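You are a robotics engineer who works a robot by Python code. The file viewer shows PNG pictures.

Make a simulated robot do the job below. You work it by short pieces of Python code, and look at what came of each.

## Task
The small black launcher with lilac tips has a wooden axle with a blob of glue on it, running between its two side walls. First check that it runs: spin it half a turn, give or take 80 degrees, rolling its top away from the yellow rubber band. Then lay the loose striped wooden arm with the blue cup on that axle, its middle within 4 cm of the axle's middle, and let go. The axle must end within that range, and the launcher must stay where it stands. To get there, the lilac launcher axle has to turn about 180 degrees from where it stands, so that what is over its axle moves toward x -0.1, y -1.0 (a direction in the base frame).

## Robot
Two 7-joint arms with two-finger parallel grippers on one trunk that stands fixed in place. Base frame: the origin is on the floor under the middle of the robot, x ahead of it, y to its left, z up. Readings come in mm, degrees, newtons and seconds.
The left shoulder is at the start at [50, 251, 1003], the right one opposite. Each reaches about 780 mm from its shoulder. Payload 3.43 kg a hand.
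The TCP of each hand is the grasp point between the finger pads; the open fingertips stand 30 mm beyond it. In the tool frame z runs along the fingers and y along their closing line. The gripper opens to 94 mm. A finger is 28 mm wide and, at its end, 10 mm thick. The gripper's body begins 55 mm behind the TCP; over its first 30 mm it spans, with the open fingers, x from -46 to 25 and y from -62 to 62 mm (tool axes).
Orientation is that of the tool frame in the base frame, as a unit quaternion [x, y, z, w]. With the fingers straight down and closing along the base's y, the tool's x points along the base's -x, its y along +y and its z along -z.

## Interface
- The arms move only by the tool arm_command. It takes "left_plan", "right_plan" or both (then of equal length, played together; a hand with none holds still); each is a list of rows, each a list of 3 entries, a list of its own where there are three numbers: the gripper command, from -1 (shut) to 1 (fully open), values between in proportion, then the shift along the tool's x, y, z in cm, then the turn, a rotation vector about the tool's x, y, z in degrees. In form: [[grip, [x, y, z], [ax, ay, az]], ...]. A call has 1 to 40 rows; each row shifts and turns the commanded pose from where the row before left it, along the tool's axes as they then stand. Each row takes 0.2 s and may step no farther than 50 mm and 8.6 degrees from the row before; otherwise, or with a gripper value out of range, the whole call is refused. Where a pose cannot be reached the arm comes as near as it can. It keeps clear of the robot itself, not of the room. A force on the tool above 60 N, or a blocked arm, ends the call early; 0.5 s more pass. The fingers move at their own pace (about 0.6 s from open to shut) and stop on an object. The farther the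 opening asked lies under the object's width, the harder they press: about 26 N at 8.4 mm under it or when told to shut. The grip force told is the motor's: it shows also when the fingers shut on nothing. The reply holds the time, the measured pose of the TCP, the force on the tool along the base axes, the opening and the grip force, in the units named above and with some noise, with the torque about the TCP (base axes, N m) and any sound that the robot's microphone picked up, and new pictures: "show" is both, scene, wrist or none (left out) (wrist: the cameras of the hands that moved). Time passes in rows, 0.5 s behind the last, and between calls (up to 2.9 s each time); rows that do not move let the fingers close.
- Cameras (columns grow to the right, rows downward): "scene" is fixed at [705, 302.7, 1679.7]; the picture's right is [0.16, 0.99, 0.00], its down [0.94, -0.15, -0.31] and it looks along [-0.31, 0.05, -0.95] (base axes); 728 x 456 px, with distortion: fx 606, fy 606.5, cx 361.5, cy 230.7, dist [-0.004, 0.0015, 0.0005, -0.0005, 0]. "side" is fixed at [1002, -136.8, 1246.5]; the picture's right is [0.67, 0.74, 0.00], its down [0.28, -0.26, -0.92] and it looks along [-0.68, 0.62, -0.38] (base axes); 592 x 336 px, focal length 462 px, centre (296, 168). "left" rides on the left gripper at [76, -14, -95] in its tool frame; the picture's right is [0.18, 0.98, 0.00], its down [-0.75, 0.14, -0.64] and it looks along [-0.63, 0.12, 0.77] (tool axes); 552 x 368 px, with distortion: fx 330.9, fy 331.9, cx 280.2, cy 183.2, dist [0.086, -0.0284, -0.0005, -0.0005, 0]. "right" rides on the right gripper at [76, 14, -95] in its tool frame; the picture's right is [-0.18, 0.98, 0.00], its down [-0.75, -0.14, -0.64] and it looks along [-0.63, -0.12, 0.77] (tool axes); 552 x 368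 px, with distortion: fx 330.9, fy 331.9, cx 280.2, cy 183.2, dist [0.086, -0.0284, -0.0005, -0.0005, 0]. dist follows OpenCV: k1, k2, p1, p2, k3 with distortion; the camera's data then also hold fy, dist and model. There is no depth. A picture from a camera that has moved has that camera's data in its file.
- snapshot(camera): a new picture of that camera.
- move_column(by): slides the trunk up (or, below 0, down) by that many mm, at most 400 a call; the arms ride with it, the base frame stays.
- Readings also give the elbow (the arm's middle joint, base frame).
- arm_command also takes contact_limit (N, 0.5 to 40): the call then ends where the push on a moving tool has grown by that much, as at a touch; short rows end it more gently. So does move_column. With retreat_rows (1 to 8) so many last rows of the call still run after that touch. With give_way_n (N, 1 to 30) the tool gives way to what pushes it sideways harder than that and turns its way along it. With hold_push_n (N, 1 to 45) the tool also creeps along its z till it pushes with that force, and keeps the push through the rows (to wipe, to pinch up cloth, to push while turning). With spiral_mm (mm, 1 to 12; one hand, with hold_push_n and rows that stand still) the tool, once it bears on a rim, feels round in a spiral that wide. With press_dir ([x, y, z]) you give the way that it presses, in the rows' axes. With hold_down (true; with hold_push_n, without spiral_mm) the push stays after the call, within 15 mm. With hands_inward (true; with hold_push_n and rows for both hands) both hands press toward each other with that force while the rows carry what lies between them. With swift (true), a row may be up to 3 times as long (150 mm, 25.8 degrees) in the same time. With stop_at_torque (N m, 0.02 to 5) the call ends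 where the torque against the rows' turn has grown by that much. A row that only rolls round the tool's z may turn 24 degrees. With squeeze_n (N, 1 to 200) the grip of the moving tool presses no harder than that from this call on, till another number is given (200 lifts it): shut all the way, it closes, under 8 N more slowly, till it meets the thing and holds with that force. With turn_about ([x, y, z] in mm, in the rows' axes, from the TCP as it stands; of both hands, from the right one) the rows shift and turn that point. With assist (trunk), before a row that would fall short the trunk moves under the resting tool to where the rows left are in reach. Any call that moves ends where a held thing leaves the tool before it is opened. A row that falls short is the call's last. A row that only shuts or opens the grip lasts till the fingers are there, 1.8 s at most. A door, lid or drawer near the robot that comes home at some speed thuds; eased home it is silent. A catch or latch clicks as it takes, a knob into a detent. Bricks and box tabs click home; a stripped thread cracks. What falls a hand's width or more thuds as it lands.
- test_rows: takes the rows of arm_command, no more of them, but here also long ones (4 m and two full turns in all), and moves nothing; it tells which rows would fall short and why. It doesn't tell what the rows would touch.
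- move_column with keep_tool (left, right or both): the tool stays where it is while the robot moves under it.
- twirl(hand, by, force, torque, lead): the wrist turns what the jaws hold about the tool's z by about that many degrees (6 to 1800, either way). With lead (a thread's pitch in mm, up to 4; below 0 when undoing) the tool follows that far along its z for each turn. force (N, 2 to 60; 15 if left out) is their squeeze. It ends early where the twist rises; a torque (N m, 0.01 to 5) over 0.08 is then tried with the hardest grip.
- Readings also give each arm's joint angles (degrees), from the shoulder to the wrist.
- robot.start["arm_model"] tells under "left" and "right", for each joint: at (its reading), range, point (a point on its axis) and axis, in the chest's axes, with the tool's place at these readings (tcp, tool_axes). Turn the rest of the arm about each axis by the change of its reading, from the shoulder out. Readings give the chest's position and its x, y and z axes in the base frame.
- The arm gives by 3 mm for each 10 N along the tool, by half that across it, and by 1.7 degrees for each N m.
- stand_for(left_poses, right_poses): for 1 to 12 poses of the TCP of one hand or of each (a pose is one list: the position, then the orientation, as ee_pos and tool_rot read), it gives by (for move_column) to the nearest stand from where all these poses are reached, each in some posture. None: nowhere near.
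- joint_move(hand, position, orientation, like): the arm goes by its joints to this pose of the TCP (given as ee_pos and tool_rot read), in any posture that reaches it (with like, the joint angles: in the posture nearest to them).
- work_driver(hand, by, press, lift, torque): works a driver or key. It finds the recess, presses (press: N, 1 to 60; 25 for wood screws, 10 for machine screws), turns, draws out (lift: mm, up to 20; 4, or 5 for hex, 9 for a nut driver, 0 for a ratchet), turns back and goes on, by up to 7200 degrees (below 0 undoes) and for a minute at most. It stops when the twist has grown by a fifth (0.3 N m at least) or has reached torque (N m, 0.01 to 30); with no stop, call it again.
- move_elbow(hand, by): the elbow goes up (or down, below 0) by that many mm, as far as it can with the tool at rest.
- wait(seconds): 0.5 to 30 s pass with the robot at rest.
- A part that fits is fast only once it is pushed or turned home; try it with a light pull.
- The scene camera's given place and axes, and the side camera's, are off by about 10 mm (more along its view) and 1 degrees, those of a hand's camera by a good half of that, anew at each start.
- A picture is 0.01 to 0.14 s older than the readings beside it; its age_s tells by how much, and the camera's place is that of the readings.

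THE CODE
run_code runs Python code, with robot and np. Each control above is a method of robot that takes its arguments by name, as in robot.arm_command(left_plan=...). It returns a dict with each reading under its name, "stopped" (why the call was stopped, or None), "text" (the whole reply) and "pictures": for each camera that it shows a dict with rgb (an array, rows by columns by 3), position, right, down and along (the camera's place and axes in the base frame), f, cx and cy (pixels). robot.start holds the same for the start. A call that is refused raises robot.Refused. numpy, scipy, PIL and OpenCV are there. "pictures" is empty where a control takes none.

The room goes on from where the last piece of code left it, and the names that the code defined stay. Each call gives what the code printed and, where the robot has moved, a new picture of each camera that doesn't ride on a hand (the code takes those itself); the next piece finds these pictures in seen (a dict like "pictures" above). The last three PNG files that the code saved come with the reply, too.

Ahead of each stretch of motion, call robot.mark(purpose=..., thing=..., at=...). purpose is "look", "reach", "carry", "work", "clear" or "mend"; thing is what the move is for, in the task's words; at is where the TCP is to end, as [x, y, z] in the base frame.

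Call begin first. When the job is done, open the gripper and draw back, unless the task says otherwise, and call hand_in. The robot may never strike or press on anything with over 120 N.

Request:
begin()

```text
The code runs in /workdir/runs/start0.
t: 0.0
left_ee_pos: [356.6, 424.7, 1036.1]
left_tool_rot: [0.0, 1.0, 0.0, 0.0]
left_contact_force: [0.3, -0.6, -0.5]
left_moment: [0.02, 0.01, 0.01]
left_gripper_width: 93.8
left_gripper_force: 0.2
left_joint angles: [-4.8, 123.2, 21.4, 97.1, 125.2, -99.0, 17.8]
left_elbow: [84.5, 500.1, 1169.4]
right_ee_pos: [398.9, 61.9, 1011.4]
right_tool_rot: [0.0, 1.0, 0.0, 0.001]
right_contact_force: [0.3, 0.2, -0.3]
right_moment: [-0.03, 0.01, -0.01]
right_gripper_width: 94.3
right_gripper_force: 0.2
right_joint angles: [110.2, -5.5, -76.6, 68.1, -74.9, 107.4, -101.7]
right_elbow: [324.0, -199.9, 1109.8]
trunk travel left (down, up): [-219.0, 213.0]
chest position: [0.7, -0.2, 1001.4]
chest axes: [[1.0, 0.0004, 0.0], [-0.0004, 1.0, 0.0], [0.0, 0.0, 1.0]]
at 0 s; pictures: scene, side
```

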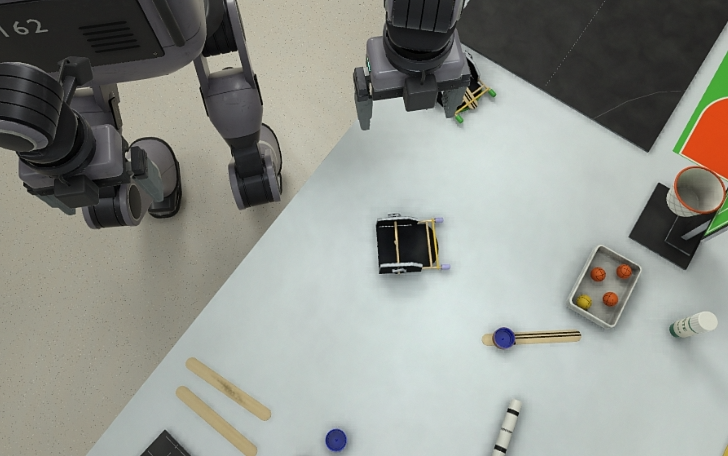

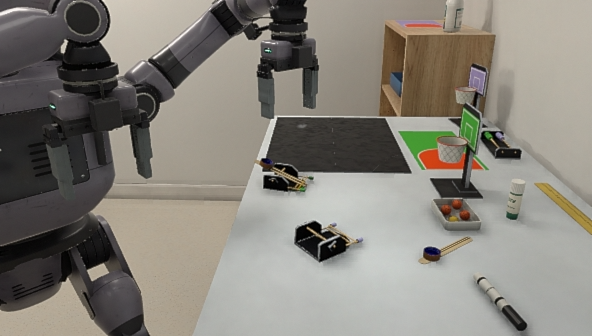

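```python
from PIL import Image
import cv2
S=robot.start
print(S.keys())
for k,p in S['pictures'].items():
    print(k,{a:(b if a!='rgb' else b.shape) for a,b in p.items()})
print(S['arm_model'])
def crop(p,box,scale,name):
    im=Image.fromarray(p['rgb']).crop(box)
    im=im.resize((im.width*scale,im.height*scale),Image.BICUBIC); im.save(name)
sc=S['pictures']['scene']; sd=S['pictures']['side']
crop(sc,(360,195,470,290),9,'a.png')
crop(sd,(280,205,380,275),10,'b.png')
r=robot.snapshot(camera='left')
print(r.keys())
Image.fromarray(r['pictures']['left']['rgb']).resize((1104,736)).save('c.png')
```

```text
dict_keys(['stopped', 'text', 't', 'left_ee_pos', 'left_tool_rot', 'left_contact_force', 'left_moment', 'left_gripper_width', 'left_gripper_force', 'left_joint angles', 'left_elbow', 'right_ee_pos', 'right_tool_rot', 'right_contact_force', 'right_moment', 'right_gripper_width', 'right_gripper_force', 'right_joint angles', 'right_elbow', 'trunk travel left (down, up)', 'chest position', 'chest axes', 'pictures', 'arm_model'])
scene {'position': array([ 705. ,  302.7, 1679.7]), 'right': array([0.1598, 0.9871, 0.    ]), 'down': array([ 0.9386, -0.1519, -0.3097]), 'along': array([-0.3058,  0.0495, -0.9508]), 'f': 606.0, 'cx': 361.5, 'cy': 230.7, 'fy': 606.5, 'dist': array([-0.004 ,  0.0015,  0.0005, -0.0005,  0.    ]), 'model': 'radial', 'age_s': 0.059, 'rgb': (456, 728, 3)}
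right {'position': array([ 323.7,   74.5, 1107.6]), 'right': array([ 1.850e-01,  9.828e-01, -4.000e-04]), 'down': array([ 0.7529, -0.1414,  0.6429]), 'along': array([ 0.6316, -0.1192, -0.766 ]), 'f': 330.9, 'cx': 280.2, 'cy': 183.2, 'fy': 331.9, 'dist': array([ 0.086 , -0.0284, -0.0005, -0.0005,  0.    ]), 'model': 'radial', 'age_s': 0.052, 'rgb': (368, 552, 3)}
left {'position': array([ 280.1,  411.8, 1132.2]), 'right': array([-1.830e-01,  9.831e-01,  4.000e-04]), 'down': array([0.753 , 0.1399, 0.6429]), 'along': array([ 0.632,  0.118, -0.766]), 'f': 330.9, 'cx': 280.2, 'cy': 183.2, 'fy': 331.9, 'dist': array([ 0.086 , -0.0284, -0.0005, -0.0005,  0.    ]), 'model': 'radial', 'age_s': 0.046, 'rgb': (368, 552, 3)}
side {'position': array([1002. , -136.8, 1246.5]), 'right': array([0.6743, 0.7385, 0.    ]), 'down': array([ 0.2816, -0.2571, -0.9245]), 'along': array([-0.6827,  0.6233, -0.3813]), 'f': 461.6, 'cx': 296.0, 'cy': 168.0, 'age_s': 0.069, 'rgb': (336, 592, 3)}
{'left': {'at': [-4.82, 123.23, 21.37, 97.07, 125.23, -99.0, 17.77], 'range': [[-66.0, 170.0], [-23.0, 147.0], [-147.0, 147.0], [2.0, 144.0], [-164.0, 164.0], [-115.0, 115.0], [-172.0, 172.0]], 'point': [[50.0, 186.7, 0.0], [50.0, 251.1, 0.0], [54.1, 325.8, 48.7], [82.8, 496.1, 167.0], [172.7, 484.4, 192.8], [356.9, 425.5, 223.5], [356.9, 425.5, 168.5]], 'axis': [[0.0, -1.0, 0.0], [0.9965, 0.0, -0.084], [-0.046, -0.8365, -0.546], [0.2977, 0.5103, -0.8068], [-0.9406, 0.3012, -0.1566], [-0.3049, -0.9524, 0.0001], [-0.0001, 0.0002, 1.0]], 'slides': [False, False, False, False, False, False, False], 'tcp': [356.9, 425.4, 33.5], 'tool_axes': [[-1.0, -0.0003, -0.0001], [-0.0003, 1.0, -0.0002], [0.0001, -0.0002, -1.0]]}, 'right': {'at': [110.21, -5.49, -76.62, 68.1, -74.87, 107.41, -101.67], 'range': [[-66.0, 170.0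], [-23.0, 147.0], [-147.0, 147.0], [2.0, 144.0], [-164.0, 164.0], [-115.0, 115.0], [-172.0, 172.0]], 'point': [[50.0, -186.7, 0.0], [50.0, -251.1, 0.0], [133.4, -242.6, 30.7], [324.7, -203.3, 106.0], [361.0, -122.6, 138.6], [398.9, 60.3, 197.4], [398.9, 60.4, 142.4]], 'axis': [[0.0, -1.0, 0.0], [0.3454, 0.0, -0.9385], [0.9342, 0.0957, 0.3438], [-0.3152, -0.2303, 0.9207], [0.1932, 0.9342, 0.2998], [-0.9792, 0.2028, -0.001], [0.0011, 0.0005, -1.0]], 'slides': [False, False, False, False, False, False, False], 'tcp': [399.1, 60.4, 7.4], 'tool_axes': [[-1.0, 0.0006, -0.0011], [0.0006, 1.0, 0.0005], [0.0011, 0.0005, -1.0]]}}
dict_keys(['stopped', 'text', 'taken', 'pictures'])
at 0 s; pictures: a.png, b.png, c.png
```

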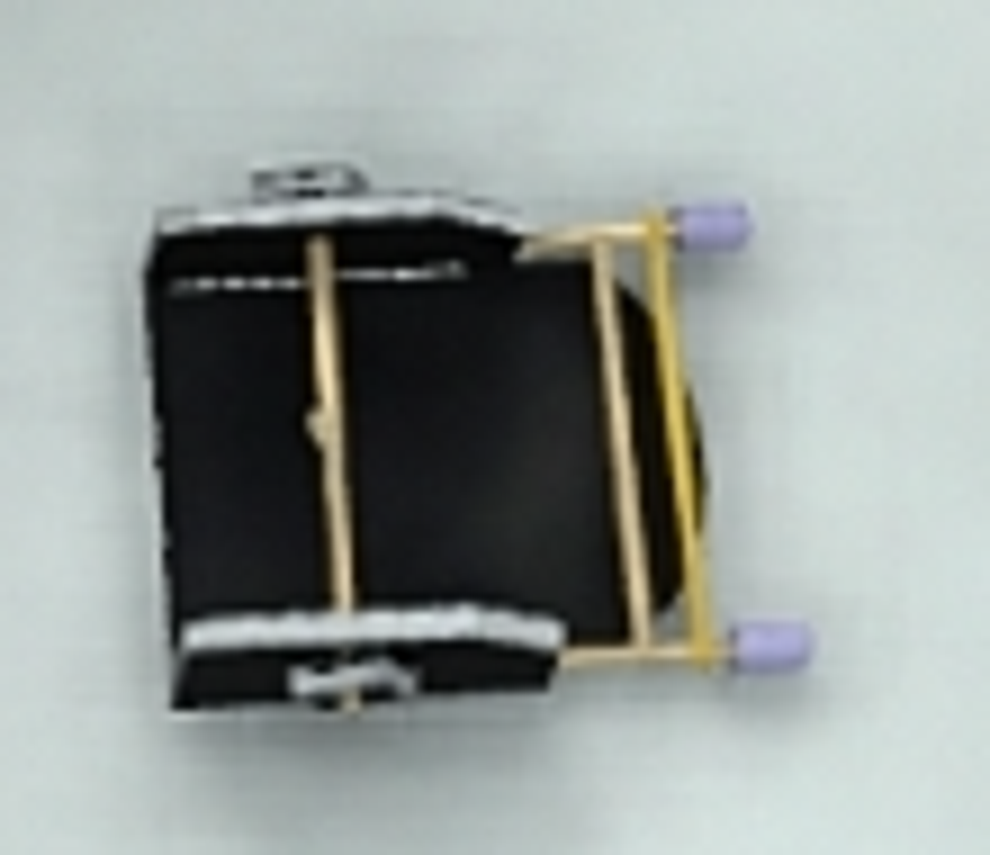

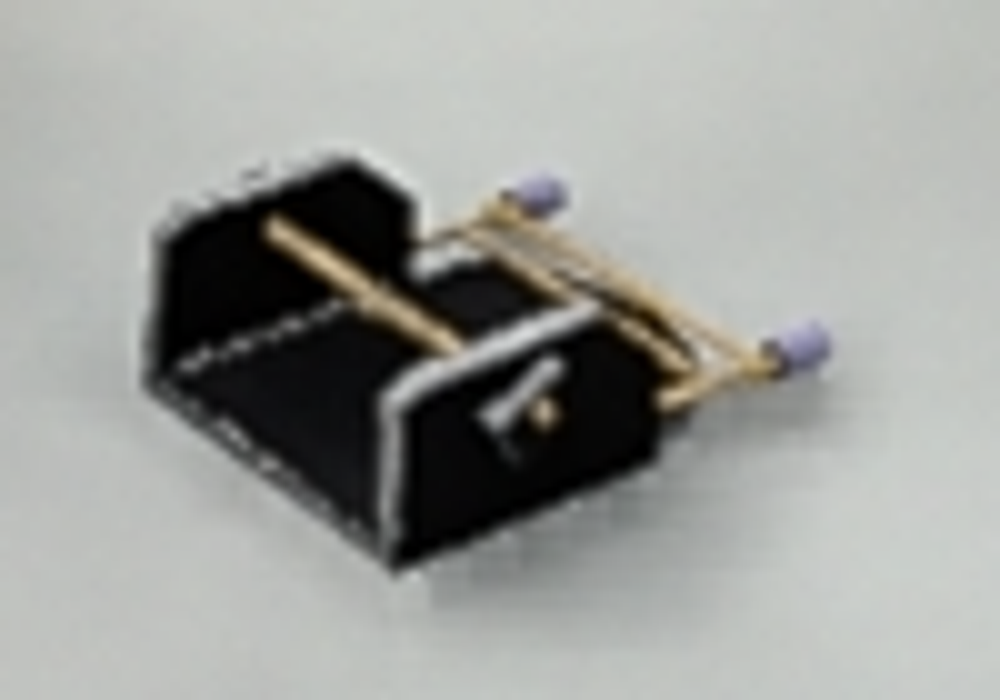

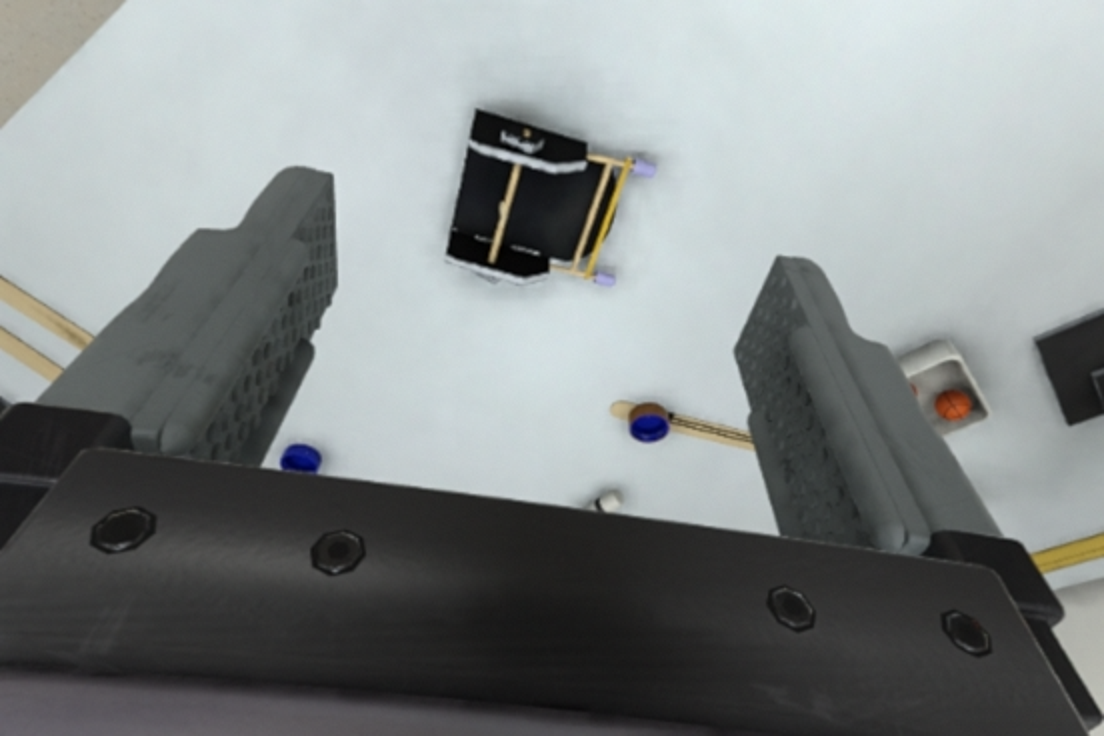

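```python
lf=r['pictures']['left']
crop(lf,(210,45,340,155),8,'a.png')
im1=Image.fromarray(sc['rgb']).crop((470,315,595,360)).resize((1000,360),Image.BICUBIC)
im2=Image.fromarray(sd['rgb']).crop((405,225,485,275)).resize((800,500),Image.BICUBIC)
W=Image.new('RGB',(1000,860)); W.paste(im1,(0,0)); W.paste(im2,(0,360)); W.save('b.png')
rr=robot.snapshot(camera='right')['pictures']['right']
im1=Image.fromarray(sd['rgb']).crop((240,145,330,205)).resize((900,600),Image.BICUBIC)
W=Image.new('RGB',(1104,1336)); W.paste(im1,(0,0)); W.paste(Image.fromarray(rr['rgb']).resize((1104,736)),(0,600)); W.save('c.png')
```

```text
at 0 s; pictures: a.png, b.png, c.png
```

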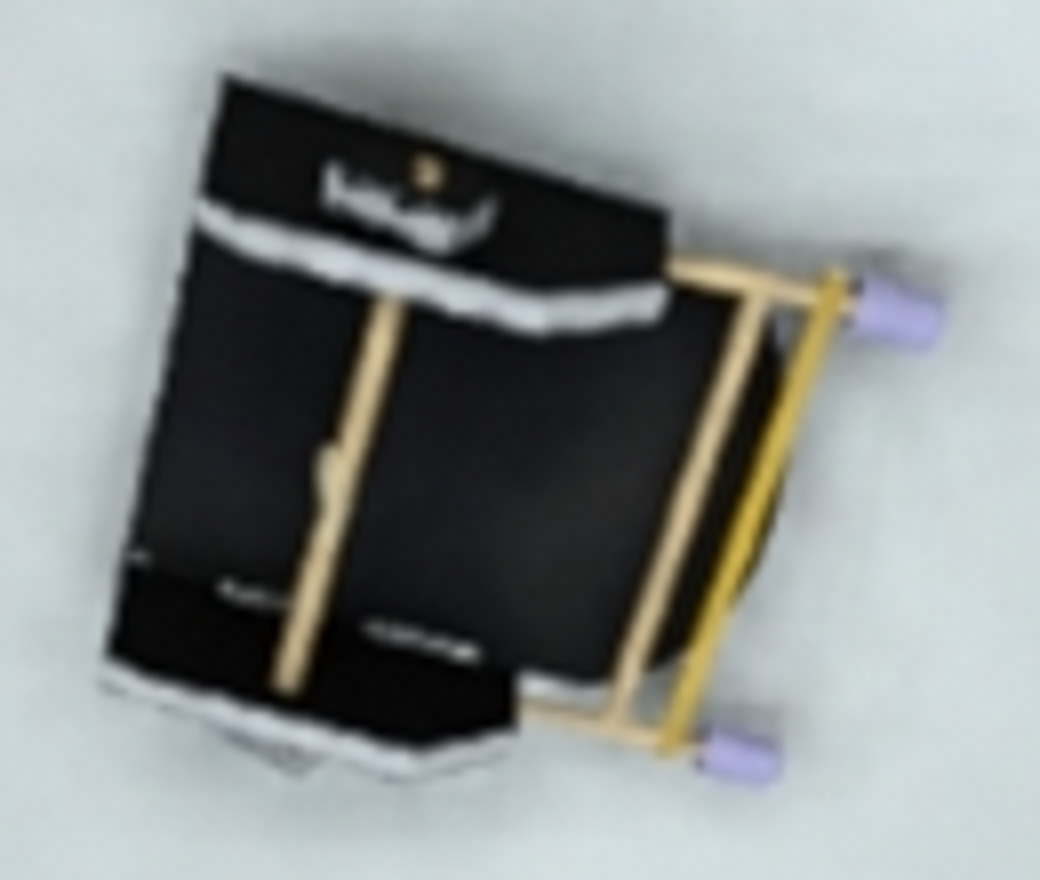

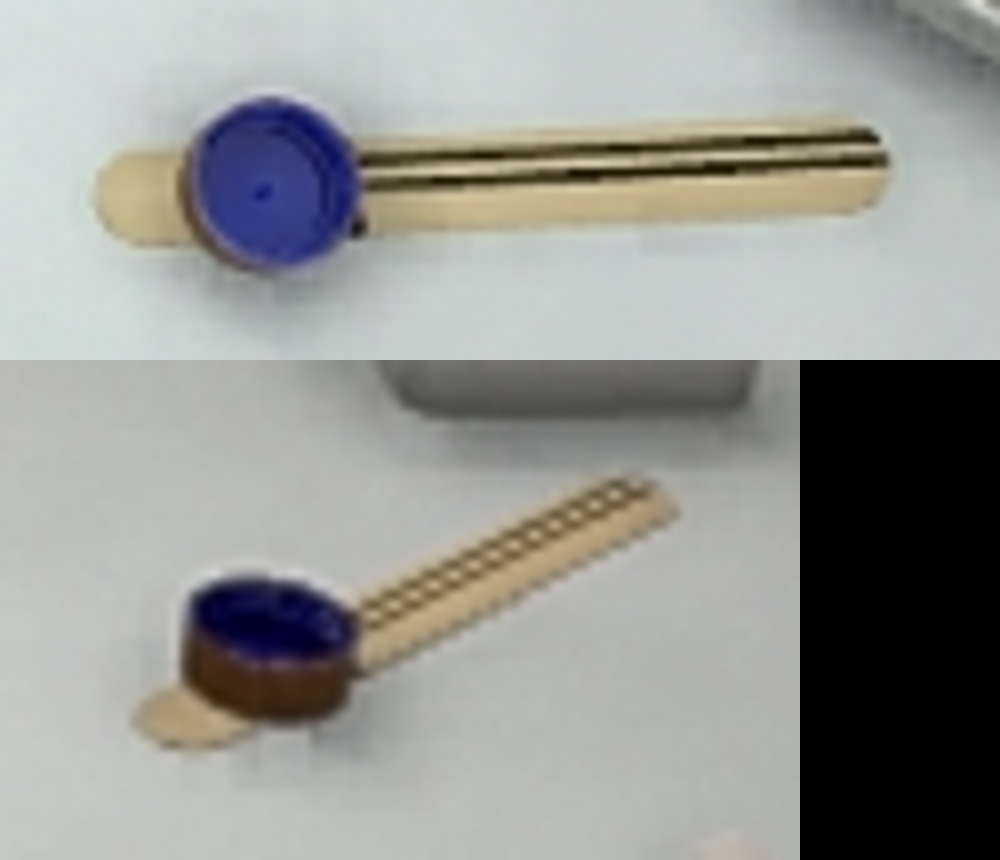

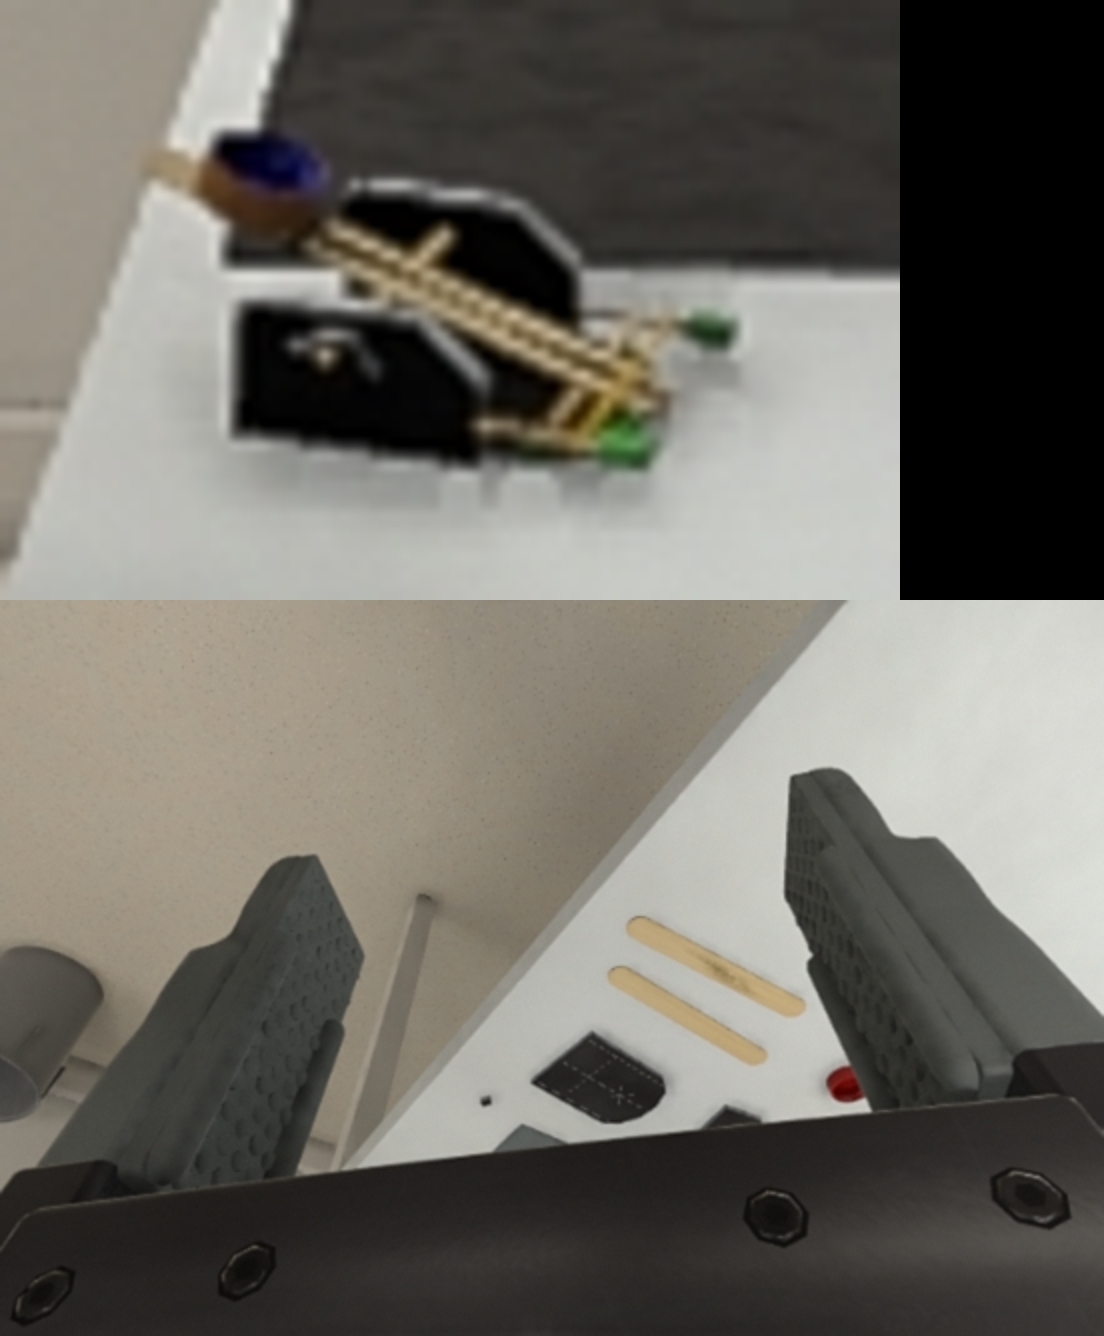

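```python
from scipy.spatial.transform import Rotation as Rot
np.set_printoptions(precision=1,suppress=True)
def KD(p):
    K=np.array([[p['f'],0,p['cx']],[0,p.get('fy',p['f']),p['cy']],[0,0,1.]])
    return K,np.array(p.get('dist',np.zeros(5)),float)
def ray(p,uv):
    K,D=KD(p)
    n=cv2.undistortPoints(np.array([[uv]],float),K,D)[0,0]
    d=p['right']*n[0]+p['down']*n[1]+p['along']
    return np.array(p['position'],float),d/np.linalg.norm(d)
def proj(p,X):
    K,D=KD(p); X=np.atleast_2d(X)-p['position']
    c=np.stack([X@p['right'],X@p['down'],X@p['along']],1)
    return cv2.projectPoints(c.astype(float),np.zeros(3),np.zeros(3),K,D)[0][:,0]
def tri(obs):
    A=np.zeros((3,3));b=np.zeros(3);R=[ray(p,uv) for p,uv in obs]
    for o,d in R:
        M=np.eye(3)-np.outer(d,d);A+=M;b+=M@o
    X=np.linalg.solve(A,b)
    return X,[round(float(np.linalg.norm(np.cross(X-o,d))),1) for o,d in R]
def onz(p,uv,z):
    o,d=ray(p,uv);return o+d*(z-o[2])/d[2]
def cc(x0,y0,s): return lambda u,v:(x0+u/s-.5,y0+v/s-.5)
a=cc(360,195,9);b=cc(280,205,10);c=cc(210,45,8)
a2=cc(470,315,8); b2=lambda u,v:cc(405,225,10)(u,v-360); c2=cc(0,0,2)
P={'lilA':[(sc,a(715,225)),(sd,b(540,195)),(lf,c(900,315))],
'lilB':[(sc,a(775,645)),(sd,b(803,347)),(lf,c(742,757))],
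'blob':[(sc,a(318,425)),(sd,b(372,302)),(lf,c(328,475))],
'tip+':[(sc,a(350,705)),(sd,b(543,412))],
'in-':[(sc,a(318,238)),(sd,b(270,225))],
'c+':[(sc,a(173,710)),(sd,b(395,575))],
'c-':[(lf,c(225,73)),(sd,b(143,380))],
'top+':[(sc,a(185,635)),(sd,b(392,398)),(lf,c(103,672))],
'top-':[(sc,a(158,222)),(sd,b(162,232)),(lf,c(200,212))],
'armtip':[(sc,a2(95,200)),(sd,b2(150,738)),(lf,c2(611,407))],
'armend':[(sc,a2(890,163)),(sd,b2(662,485))],
'cup':[(sc,a2(275,182)),(sd,b2(272,620)),(lf,c2(650,428))],
}
for k,o in P.items(): print(k,*tri(o))
```

```text
lilA [423.8 483.  774.5] [12.7, 10.4, 3.4]
lilB [499.3 478.1 773. ] [12.3, 10.3, 3.2]
blob [453.1 406.3 791.9] [12.6, 9.0, 4.5]
tip+ [502.9 399.1 793.3] [10.3, 10.3]
in- [421.1 408.3 794.7] [10.0, 10.0]
c+ [492.3 371.9 765.2] [10.5, 10.5]
c- [415.  390.9 760.8] [1.7, 1.7]
top+ [487.  377.8 797.4] [12.8, 8.8, 4.9]
top- [416.1 385.5 799.9] [13.4, 9.0, 5.1]
armtip [616.5 509.7 762.7] [11.7, 9.7, 3.5]
armend [636.4 654.8 766.5] [11.6, 11.6]
cup [620.3 540.4 776.3] [11.8, 10.3, 3.2]
at 0 s; pictures: none, as the robot has not moved
```

```python
def Rdown(xdir,tilt=0):
    x=np.array([xdir[0],xdir[1],0.]);x/=np.linalg.norm(x);z=np.array([0,0,-1.]);y=np.cross(z,x)
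    return Rot.from_matrix(np.stack([x,y,z],1))*Rot.from_rotvec([0,np.radians(tilt),0])
def rows_from(poses,p0,R0):
    rows=[]
    for g,p,R in poses:
        rows.append([float(g),(R0.inv().apply(p-p0)/10).tolist(),np.degrees((R0.inv()*R).as_rotvec()).tolist()])
        p0,R0=p,R
    return rows
def ease(n):
    t=np.arange(1,n+1)/n
    return 0.5*t+0.5*(3*t*t-2*t**3)
def seg(p0,R0,p1,R1,g,n):
    rv=(R0.inv()*R1).as_rotvec();p0=np.array(p0,float);p1=np.array(p1,float)
    return [(g,p0+(p1-p0)*s,R0*Rot.from_rotvec(rv*s)) for s in ease(n)]
def pose(r): return np.array(r['left_ee_pos'],float),Rot.from_quat(r['left_tool_rot'])
p0,R0=pose(S)
R1=Rdown([-0.11,-0.994]); p1=np.array([455,405,900.])
rows=rows_from(seg(p0,R0,p1,R1,-1,14),p0,R0)
print(robot.test_rows(left_plan=rows)['text'])
Rg=Rdown([-0.136,-0.99])
print(robot.stand_for(left_poses=[[455,405,822]+R1.as_quat().tolist(),[622,545,792]+Rg.as_quat().tolist(),[626,580,790]+Rg.as_quat().tolist()])['text'])
rows2=rows_from([(-1,p1,R1),(-1,np.array([455,405,822.]),R1),(0,np.array([540,470,870.]),R1),(0,np.array([622,545,792.]),Rg)],p0,R0)
print(robot.test_rows(left_plan=rows2)['text'])
```

```text
every row is in reach
by: None
left hand would fall short: row 4 (row 4: joint 1, 2 at its end (1 is at the shoulder); short by 99.0 mm and 1.0 degrees; no clear posture reaches the last pose from here; with assist the robot looks for a place from which the rows are in reach)
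at 0 s; pictures: scene, side
```

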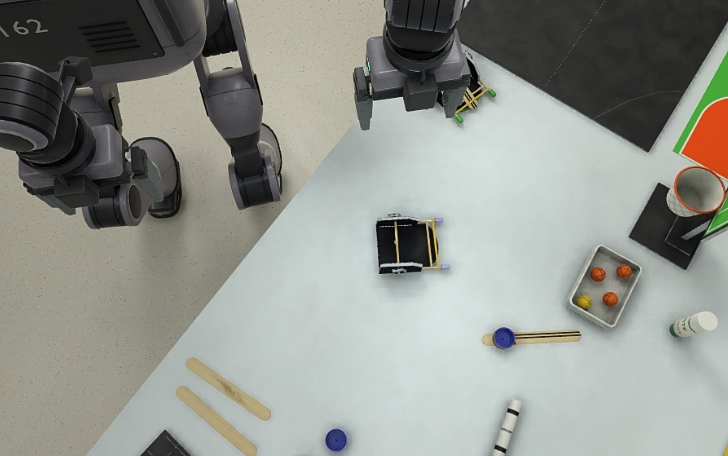

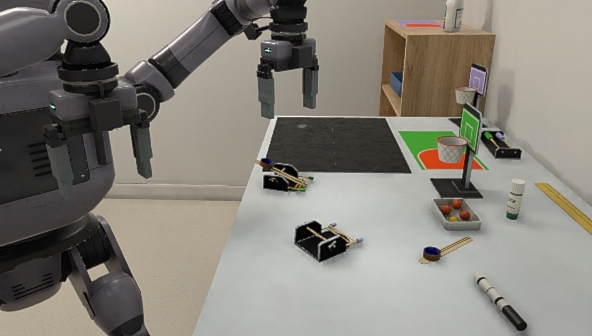

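```python
R1=Rdown([0.11,0.994])
print(Rdown([0.136,0.99],40).as_matrix().round(2))
for az in (0,15,30):
  for tilt in (30,40,45,50):
    an=np.radians(7.8+az)
    Rg=Rdown([np.sin(an),np.cos(an)],tilt)
    for nm,tp in (('cup',np.array([622,542,770.])),):
        pg=tp-Rg.apply([0,0,27])
        rows2=rows_from([(-1,p1,R1),(-1,np.array([455,405,822.]),R1),(0,np.array([470,410,870.]),R1),(0,pg+[0,0,50],Rg),(0,pg,Rg)],p0,R0)
        w=pg-Rg.apply([0,0,190])
        print(az,tilt,nm,np.linalg.norm(w-[50,251,1003]).round(),robot.test_rows(left_plan=rows2)['text'][:250])
```

```text
[[ 0.1  1.   0.1]
 [ 0.8 -0.1  0.6]
 [ 0.6 -0.  -0.8]]
0 30 cup 588.0 left hand would fall short: row 4, 5 (row 4: joint 1, 2 at its end (1 is at the shoulder); short by 49.0 mm and 7.0 degrees; the last pose is in reach with the trunk moved by -50.0 mm; with assist the robot looks for a place from which the rows are i
0 40 cup 578.0 left hand would fall short: row 4, 5 (row 4: joint 1, 2 at its end (1 is at the shoulder); short by 47.0 mm and 10.0 degrees; another posture of the arm reaches the last pose; with assist the robot looks for a place from which the rows are in reach)
0 45 cup 574.0 left hand would fall short: row 4, 5 (row 4: joint 1, 2 at its end (1 is at the shoulder); short by 49.0 mm and 12.0 degrees; another posture of the arm reaches the last pose; with assist the robot looks for a place from which the rows are in reach)
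0 50 cup 571.0 left hand would fall short: row 4, 5 (row 4: joint 1, 2 at its end (1 is at the shoulder); short by 51.0 mm and 13.0 degrees; another posture of the arm reaches the last pose; with assist the robot looks for a place from which the rows are in reach)
15 30 cup 565.0 left hand would fall short: row 4, 5 (row 4: joint 1, 2 at its end (1 is at the shoulder); short by 20.0 mm and 3.0 degrees; another posture of the arm reaches the last pose; with assist the robot looks for a place from which the rows are in reach)
15 40 cup 547.0 left hand would fall short: row 4, 5 (row 4: joint 1, 2 at its end (1 is at the shoulder); short by 10.0 mm and 2.0 degrees; another posture of the arm reaches the last pose; with assist the robot looks for a place from which the rows are in reach)
15 45 cup 540.0 left hand would fall short: row 4, 5 (row 4: joint 1, 2 at its end (1 is at the shoulder); short by 10.0 mm and 2.0 degrees; another posture of the arm reaches the last pose; with assist the robot looks for a place from which the rows are in reach)
15 50 cup 534.0 left hand would fall short: row 4, 5 (row 4: joint 1, 2 at its end (1 is at the shoulder); short by 11.0 mm and 3.0 degrees; another posture of the arm reaches the last pose; with assist the robot looks for a place from which the rows are in reach)
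30 30 cup 547.0 left hand would fall short: row 5 (row 5: joint 1, 2 at its end (1 is at the shoulder); short by 26.0 mm and 0.0 degrees; another posture of the arm reaches the last pose; with assist the robot looks for a place from which the rows are in reach)
30 40 cup 523.0 every row is in reach
30 45 cup 513.0 every row is in reach
30 50 cup 505.0 every row is in reach
at 0 s; pictures: scene, side
```

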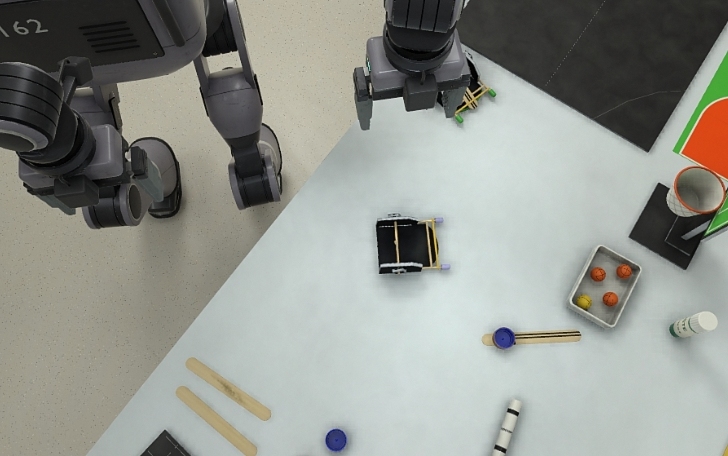

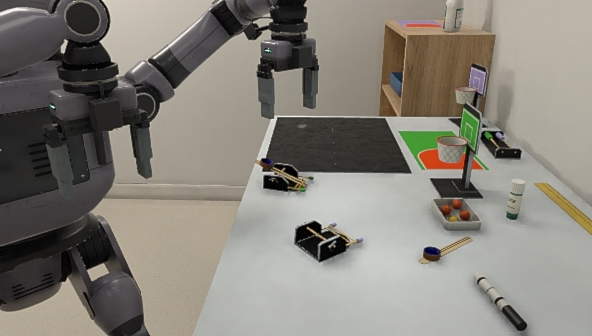

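```python
cur=[p0.copy(),R0]
def go(poses,**kw):
    rows=rows_from(poses,cur[0],cur[1])
    r=robot.arm_command(left_plan=rows,**kw)
    if r['stopped']: cur[:]=pose(r)
    else: cur[:]=[poses[-1][1].copy(),poses[-1][2]]
    print('stopped',r['stopped'],'cmd',cur[0],'pos',r['left_ee_pos'],'rot err',np.degrees((pose(r)[1]*cur[1].inv()).as_rotvec()).round(2),'F',r['left_contact_force'],'w',r['left_gripper_width'],r['left_gripper_force'],'q',r['left_joint angles'],'chest',r['chest position'])
    return r
p1=np.array([455,410,890.])
robot.mark(purpose='reach',thing='wooden axle of the lilac launcher',at=[455,405,826])
r1=go(seg(p0,R0,p1,R1,-1,15),show='wrist')
h1=r1['pictures']['left']
crop(h1,(0,0,552,368),2,'a.png')
print(r1['text'])
```

```text
stopped None cmd [455. 410. 890.] pos [455.1, 409.7, 891.0] rot err [ 0.   0.2 -0. ] F [-0.6, -0.1, 0.0] w 0.2 18.6 q [-41.9, 124.6, 35.7, 90.0, 115.5, -79.5, -76.7] chest [0.7, -0.2, 1001.4]
t: 3.5
left_ee_pos: [455.1, 409.7, 891.0]
left_tool_rot: [0.745, 0.667, -0.001, -0.001]
left_contact_force: [-0.6, -0.1, 0.0]
left_moment: [0.01, -0.02, -0.02]
left_gripper_width: 0.2
left_gripper_force: 18.6
left_joint angles: [-41.9, 124.6, 35.7, 90.0, 115.5, -79.5, -76.7]
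left_elbow: [178.9, 491.3, 1125.9]
right_ee_pos: [398.9, 61.9, 1011.4]
right_tool_rot: [0.0, 1.0, 0.0, 0.001]
right_contact_force: [0.2, 0.4, -0.6]
right_moment: [0.01, 0.01, 0.0]
right_gripper_width: 94.3
right_gripper_force: 0.0
right_joint angles: [110.2, -5.5, -76.6, 68.1, -74.9, 107.4, -101.7]
right_elbow: [324.0, -199.9, 1109.8]
left joints allow a turn about the tool's z of: [100.0, -260.0]
trunk travel left (down, up): [-219.0, 213.0]
chest position: [0.7, -0.2, 1001.4]
chest axes: [[1.0, 0.0, 0.0], [0.0, 1.0, 0.0], [0.0, 0.0, 1.0]]
at 4 s; pictures: scene, side, a.png
```

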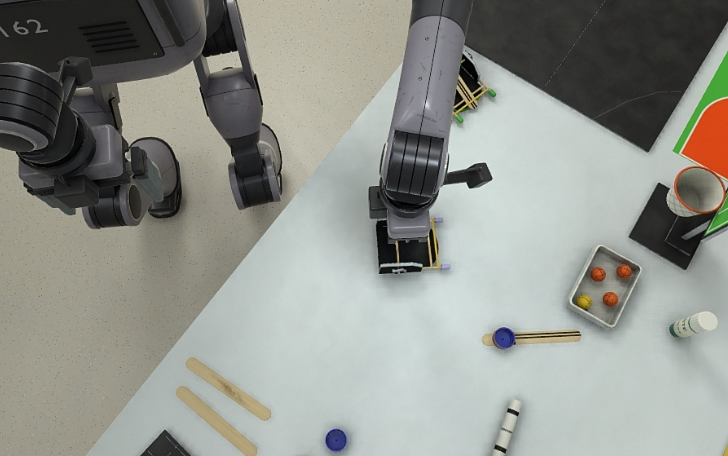

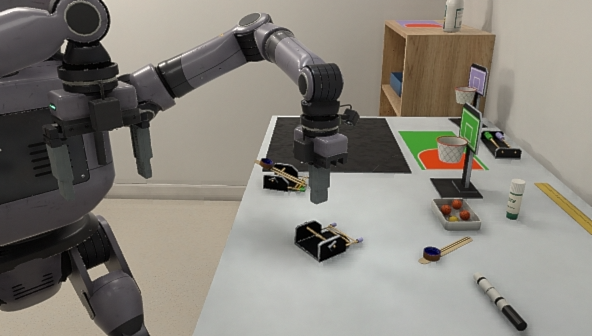

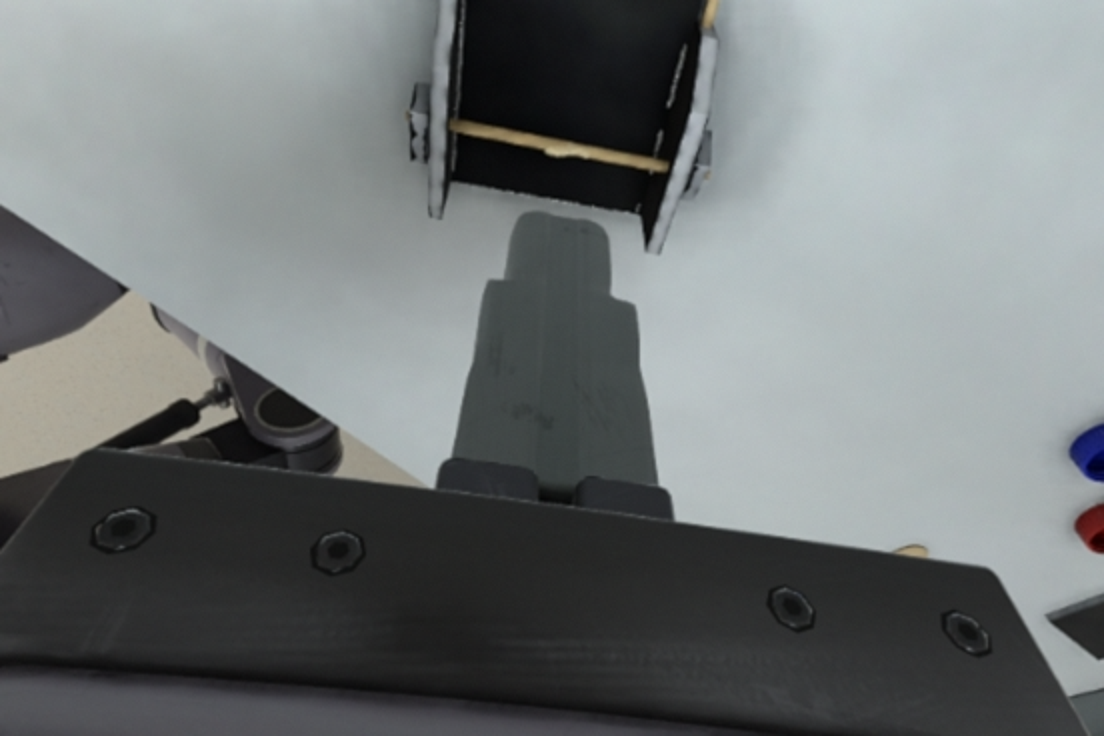

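```python
def avg(cam,n=4):
    ps=[robot.snapshot(camera=cam)['pictures'][cam] for i in range(n)]
    p=dict(ps[0]); p['rgb']=np.mean([q['rgb'] for q in ps],0).round().astype(np.uint8)
    for k in ('position','right','down','along'): p[k]=np.mean([q[k] for q in ps],0)
    return p
h1=avg('left'); sd1=avg('side'); sc1=avg('scene')
crop(h1,(195,0,370,150),6,'a.png')
crop(sd1,(280,160,380,275),9,'b.png')
```

```text
at 4 s; pictures: a.png, b.png
```

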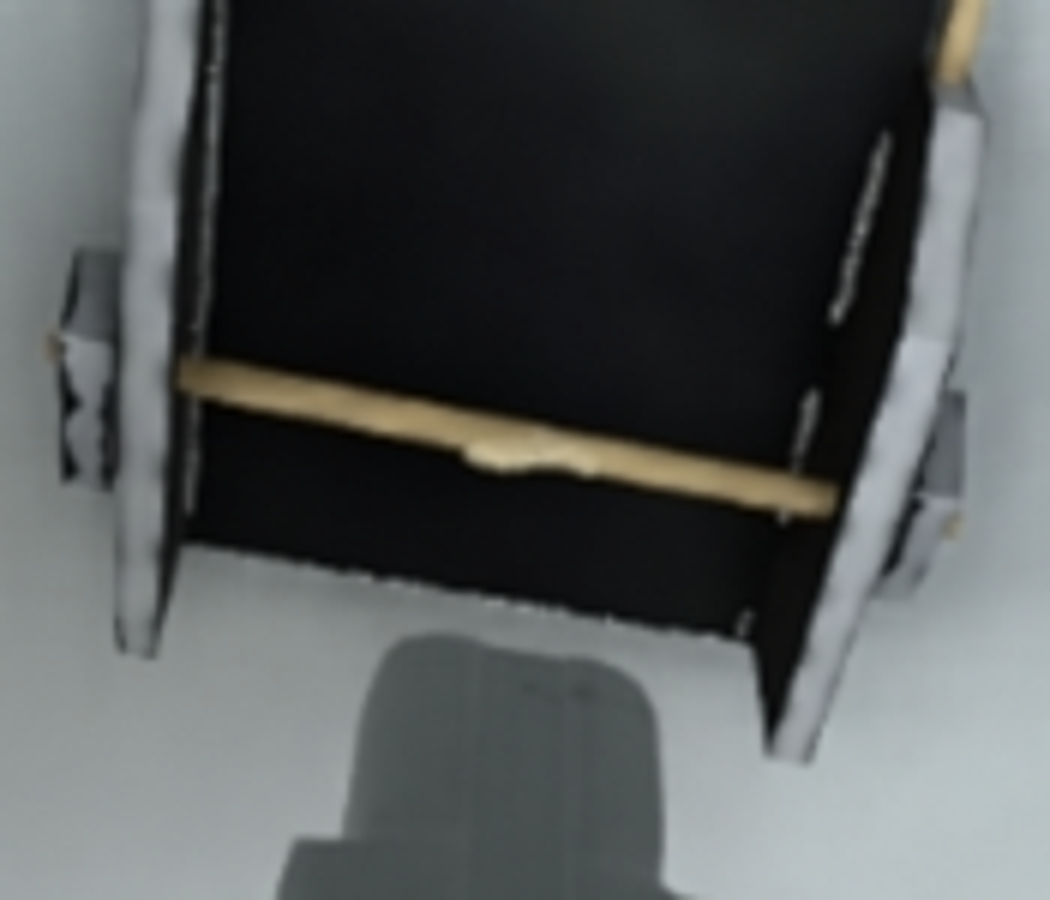

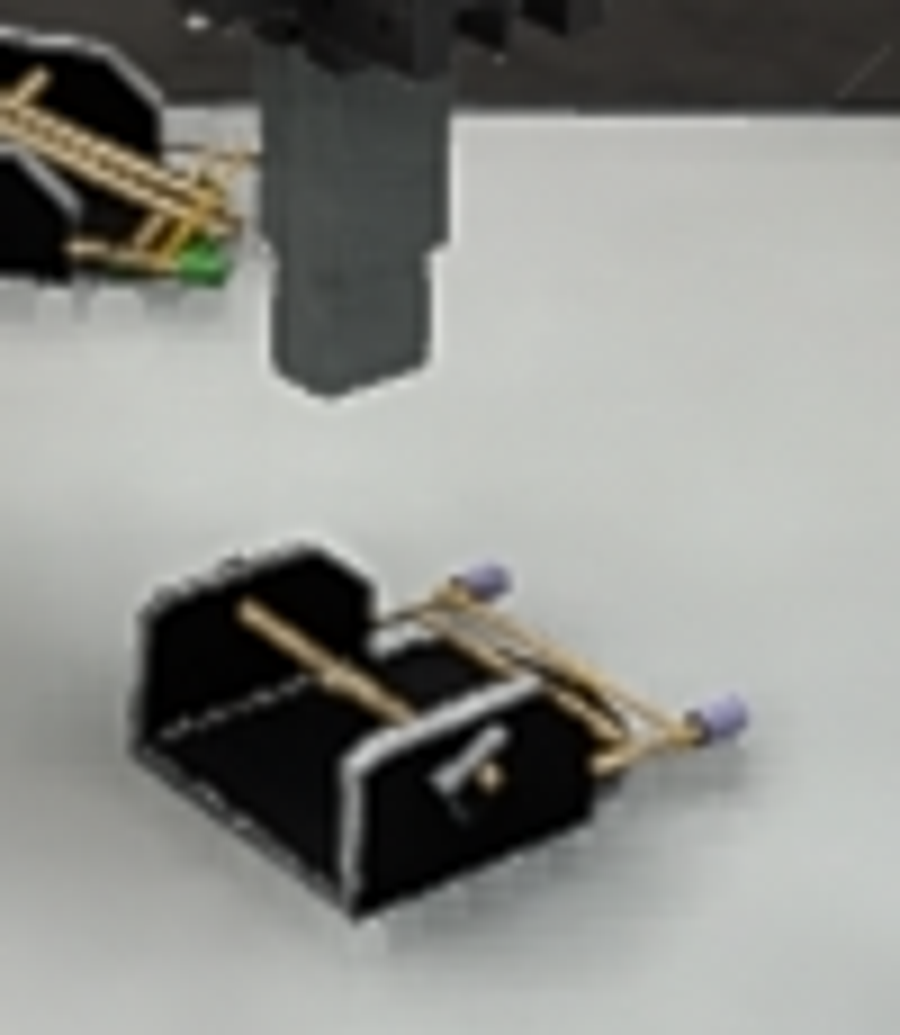

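```python
from scipy.optimize import least_squares
d=cc(195,0,6); e=cc(280,160,9)
for p,n in ((sc,'scene'),(sc1,'scene'),(sd,'side'),(sd1,'side'),(lf,'left'),(h1,'left')): p['name']=n
P['tip+'].append((h1,d(962,524))); P['in-'].append((h1,d(180,376)))
P['in+']=[(h1,d(836,502)),(lf,c(285,690))]
P['tip-']=[(h1,d(50,347)),(lf,c(430,165))]
P['top+'].append((h1,d(790,760)));P['top-'].append((h1,d(137,655)))
P['knee+']=[(h1,d(925,342)),(lf,c(410,765)),(sc,a(478,620)),(sd,b(588,308))]
P['knee-']=[(h1,d(155,205)),(lf,c(540,320)),(sc,a(435,203)),(sd,b(345,152))]
P['front+']=[(h1,d(957,112)),(lf,c(517,740)),(sc,a(563,633))]
P['blob'].append((h1,d(520,455)))
P['band-']=[(lf,c(833,285)),(sc,a(655,230)),(sd,b(503,212))]
P['band+']=[(lf,c(672,742)),(sc,a(705,655)),(sd,b(762,362))]
P['bar-']=[(lf,c(760,287)),(sc,a(600,238)),(sd,b(468,228))]
P['bar+']=[(lf,c(615,722)),(sc,a(643,652))]
P['bluecap']=[(lf,c2(301,461)),(sc,(336,439.5))]
P['ball']=[(lf,c2(953,404)),(sc,(610.5,299))]
def toolpt(r,v):
    p,R=pose(r);return p+R.apply(v)
CT=[(lf,c2(333,174),toolpt(S,[14,-47,30]),2),(lf,c2(778,257),toolpt(S,[14,47,30]),2),(lf,c2(337,285),toolpt(S,[-14,-47,30]),2),(lf,c2(735,350),toolpt(S,[-14,47,30]),2),
(h1,d(520,648),toolpt(r1,[14,0,30]),2),
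(sd1,e(330,402),toolpt(r1,[-14,9,30]),1),(sd1,e(274,368),toolpt(r1,[-14,-9,30]),1),(sd1,e(430,364),toolpt(r1,[14,9,30]),1)]
names=['scene','side','left']
CAL={n:np.zeros(6) for n in names}
def fix(p,cal=None):
    v=(cal or CAL)[p['name']];M=np.stack([p['right'],p['down'],p['along']],1)
    q=dict(p);q['position']=p['position']+M@v[:3];M2=M@Rot.from_rotvec(np.radians(v[3:])).as_matrix()
    q['right'],q['down'],q['along']=M2.T;return q
def BA(verbose=True):
    keys=list(P)
    def res(x):
        cal={n:x[6*i:6*i+6] for i,n in enumerate(names)};out=[];memo={}
        def F(p):
            if id(p) not in memo: memo[id(p)]=fix(p,cal)
            return memo[id(p)]
        for j,k in enumerate(keys):
            for p,uv in P[k]: out+=list((proj(F(p),x[18+3*j:21+3*j])[0]-uv)/0.7)
        for p,uv,X,s in CT: out+=list((proj(F(p),X)[0]-uv)/s)
        for n in names: out+=list(cal[n]/(np.array([8,8,14,.8,.8,.8])*(0.55 if n=='left' else 1)))
        return np.array(out)
    x0=np.concatenate([CAL[n] for n in names]+[tri(P[k])[0] for k in keys])
    s=least_squares(res,x0,loss='soft_l1')
    cov=np.linalg.inv(s.jac.T@s.jac);sg=np.sqrt(np.diag(cov))
    for i,n in enumerate(names): CAL[n]=s.x[6*i:6*i+6];print(n,CAL[n].round(2).tolist(),sg[6*i:6*i+6])
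    X={k:s.x[18+3*j:21+3*j] for j,k in enumerate(keys)}
    for j,k in enumerate(keys): print(k,X[k],sg[18+3*j:21+3*j],[round(float(np.linalg.norm(proj(fix(p),X[k])[0]-uv)),1) for p,uv in P[k]])
    print([(proj(fix(p),Y)[0]-uv).round(1).tolist() for p,uv,Y,s_ in CT])
    return X
X=BA()
```

```text
scene [-4.96, 1.25, 6.66, -0.39, 1.08, -0.02] [8.6 6.8 7.5 0.4 0.5 0.4]
side [0.07, 0.73, 6.89, -0.11, -0.44, 0.23] [5.8 6.1 7.8 0.4 0.4 0.5]
left [2.42, 1.12, -2.43, 0.47, -0.59, -0.32] [0.9 0.9 1.4 0.2 0.2 0.3]
lilA [423.8 485.2 768.8] [1.  0.9 2.1] [0.2, 0.3, 0.2]
lilB [499.6 479.9 768.3] [1.1 1.1 2.2] [0.3, 0.3, 0.3]
blob [454.8 408.1 786.6] [0.9 0.7 1.8] [1.0, 0.8, 0.4, 1.2]
tip+ [502.3 404.3 786.7] [0.7 0.8 1.7] [0.1, 0.2, 0.1]
in- [420.9 413.8 787.5] [0.7 0.7 1.9] [0.1, 0.8, 0.2]
c+ [491.6 377.1 758.6] [1.4 1.4 2.5] [0.1, 0.1]
c- [411.6 386.5 760. ] [1.  0.9 2. ] [0.1, 0.1]
top+ [487.7 379.2 793.6] [0.6 0.8 1.5] [0.6, 0.0, 0.3, 0.1]
top- [416.5 387.3 795.5] [0.5 0.7 1.5] [0.8, 0.3, 0.5, 0.1]
armtip [616.9 511.4 758.7] [1.8 1.7 2.7] [0.4, 0.1, 0.3]
armend [634.8 662.6 758.4] [2.5 3.4 4.5] [0.0, 0.0]
cup [620.6 542.3 772.1] [1.9 1.8 2.8] [0.3, 0.1, 0.4]
in+ [488.6 406.3 788.3] [0.8 1.  2.5] [0.2, 0.4]
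tip- [408.4 415.7 787.7] [0.6 0.6 1.7] [0.1, 0.2]
knee+ [492.7 425.6 796.6] [0.7 0.7 1.7] [0.4, 0.4, 0.9, 0.3]
knee- [421.2 432.8 798.4] [0.6 0.6 1.6] [0.1, 0.3, 0.2, 0.6]
front+ [494.1 441.8 783.1] [0.8 0.7 2.3] [0.2, 0.2, 0.6]
band- [422.1 475.1 767.3] [1.  0.9 2.1] [0.3, 0.1, 0.6]
band+ [499.  468.  768.8] [1.1 1.  2.2] [0.4, 0.1, 0.6]
bar- [423.3 464.6 769.1] [0.9 0.9 2. ] [0.2, 0.4, 0.3]
bar+ [496.9 457.8 768.3] [1.2 1.  2.6] [0.1, 0.2]
bluecap [721.1 274.5 761.7] [2.8 2.4 3.4] [0.3, 0.3]
ball [586.4 734.6 740.4] [3.  6.4 4.3] [28.2, 1.8]
[[0.2, -0.7], [-1.0, -3.2], [0.9, 2.0], [-1.9, 0.3], [3.3, 1.7], [-0.7, -0.3], [-0.5, -0.1], [0.1, -0.1]]
at 4 s; pictures: none, as the robot has not moved
```

```python
P['ball']=[(lf,c2(953,404)),(sc,(624,271))]
X=BA()
A0=(X['in-']+X['in+'])/2; ax=X['tip+']-X['tip-'];ax[2]=0;ax/=np.linalg.norm(ax); fw=np.cross([0,0,1],ax)
print(A0,ax.round(3).tolist(),fw.round(3).tolist())
from scipy.ndimage import map_coordinates
def prof(p,s0,s1):
    q=fix(p);out=[];ts=np.arange(-6,6.01,0.25)
    for s in np.arange(s0,s1,0.5):
        C=A0+ax*s;v=C-q['position'];n=np.cross(v,ax);n/=np.linalg.norm(n)
        uv=proj(q,C+ts[:,None]*n)
        out.append(map_coordinates(p['rgb'][...,0].astype(float),[uv[:,1],uv[:,0]],order=1))
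    return ts,np.mean(out,0)
for s0,s1 in((-26,-14),(14,26),(-5,-1)):
    ts,v=prof(h1,s0,s1);print(v.round().astype(int).tolist(), (v-v[:4].mean()).sum()*.25/(v.max()-v[:4].mean()))
```

```text
scene [2.1, 1.06, 11.99, -0.38, 0.7, 0.33] [6.8 6.7 7.  0.4 0.4 0.4]
side [-0.17, 0.03, 11.67, -0.18, -0.41, 0.2] [5.7 6.1 7.7 0.4 0.4 0.5]
left [2.25, 0.94, -2.55, 0.41, -0.59, -0.19] [0.9 0.9 1.4 0.2 0.2 0.3]
lilA [424.1 485.3 768.9] [0.9 0.9 2.1] [0.0, 0.1, 0.0]
lilB [499.6 479.6 768.9] [1.1 1.1 2.1] [0.1, 0.2, 0.2]
blob [454.8 408.3 787. ] [0.9 0.7 1.8] [0.9, 0.8, 0.5, 1.2]
tip+ [502.1 404.4 787.4] [0.7 0.8 1.7] [0.2, 0.2, 0.1]
in- [421.  414.  787.9] [0.6 0.7 1.8] [0.1, 0.8, 0.2]
c+ [491.2 377.4 759. ] [1.4 1.4 2.5] [0.1, 0.1]
c- [411.6 386.8 760.3] [1.  0.9 1.9] [0.0, 0.0]
top+ [487.5 379.4 794.2] [0.6 0.8 1.5] [0.4, 0.0, 0.2, 0.1]
top- [416.5 387.6 795.8] [0.5 0.6 1.4] [0.4, 0.3, 0.3, 0.1]
armtip [616.4 510.5 759.8] [1.8 1.6 2.7] [0.1, 0.1, 0.1]
armend [634.9 658.9 760.5] [2.5 3.  4.3] [0.0, 0.1]
cup [620.1 541.1 773.2] [1.9 1.7 2.7] [0.1, 0.1, 0.1]
in+ [488.6 406.3 788.6] [0.8 1.  2.5] [0.2, 0.4]
tip- [408.4 415.9 787.9] [0.6 0.6 1.7] [0.1, 0.2]
knee+ [492.7 425.7 797. ] [0.7 0.7 1.7] [0.4, 0.4, 0.9, 0.3]
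knee- [421.3 432.9 798.6] [0.6 0.6 1.6] [0.2, 0.3, 0.4, 0.6]
front+ [494.1 441.8 783.5] [0.8 0.7 2.3] [0.2, 0.2, 0.6]
band- [422.4 475.2 767.4] [1.  0.9 2.1] [0.3, 0.2, 0.5]
band+ [499.  467.8 769.3] [1.1 1.  2.2] [0.3, 0.2, 0.5]
bar- [423.5 464.7 769.3] [0.9 0.9 2. ] [0.1, 0.2, 0.2]
bar+ [496.9 457.7 768.8] [1.1 1.1 2.6] [0.2, 0.3]
bluecap [718.8 274.7 763.5] [2.6 2.4 3.3] [0.2, 0.2]
ball [553.6 745.4 774.7] [2.6 2.9 3.4] [0.1, 0.1]
[[0.5, -0.3], [-0.8, -3.4], [1.2, 2.3], [-1.7, 0.1], [3.6, 1.8], [-0.7, -0.2], [-0.5, -0.0], [0.1, -0.1]]
[454.8 410.2 788.3] [0.993, -0.121, 0.0] [0.121, 0.993, -0.0]
[10, 10, 9, 9, 9, 9, 9, 9, 9, 8, 8, 8, 9, 14, 25, 43, 65, 88, 107, 121, 129, 136, 141, 146, 149, 151, 150, 144, 132, 110, 83, 56, 33, 18, 10, 8, 8, 8, 8, 9, 9, 9, 9, 9, 10, 10, 10, 10, 10] 3.231956678087443
[15, 15, 15, 14, 14, 14, 14, 14, 14, 13, 13, 13, 14, 18, 29, 46, 68, 92, 113, 129, 140, 148, 155, 159, 162, 163, 161, 154, 139, 117, 89, 61, 39, 24, 17, 16, 16, 16, 16, 16, 16, 16, 16, 16, 16, 16, 16, 16, 16] 3.2115176599241892
[11, 10, 10, 10, 10, 10, 10, 10, 9, 9, 9, 9, 11, 16, 30, 48, 71, 94, 114, 127, 136, 143, 148, 152, 158, 163, 168, 173, 177, 178, 176, 169, 157, 137, 111, 81, 54, 32, 18, 11, 9, 10, 10, 10, 10, 10, 11, 11, 11] 4.1076449300019515
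at 4 s; pictures: none, as the robot has not moved
```

```python
R2=Rdown(fw[:2])
pc=A0+ax*17+fw*2.7; pc[2]=827
robot.mark(purpose='reach',thing='wooden axle of the lilac launcher',at=[float(pc[0]),float(pc[1]),820])
r2=go(seg(cur[0],cur[1],pc,R2,-1,7),show='wrist')
h2=avg('left');h2['name']='left'; sd2=avg('side');sd2['name']='side'
crop(h2,(110,30,350,200),5,'a.png')
crop(sd2,(280,190,380,275),10,'b.png')
for k in ('in-','in+','tip-','tip+','top-','top+','knee-','knee+','front+'): print(k,(proj(fix(h2),X[k])[0]+.5-[110,30])*5)
```

```text
stopped None cmd [472.  410.8 827. ] pos [472.6, 411.5, 827.5] rot err [-0.1  0.2  0.2] F [1.4, -1.1, 0.3] w 0.2 17.8 q [-51.9, 126.8, 35.4, 86.9, 114.4, -70.6, -78.1] chest [0.7, -0.2, 1001.4]
in- [284.5 424. ]
in+ [1011.4  546.1]
tip- [136.7 394.8]
tip+ [1147.5  564.2]
top- [259.7 705.5]
top+ [973.1 796.9]
knee- [210.2 270.6]
knee+ [1094.3  405. ]
front+ [1126.1  152.5]
at 5 s; pictures: scene, side, a.png, b.png
```

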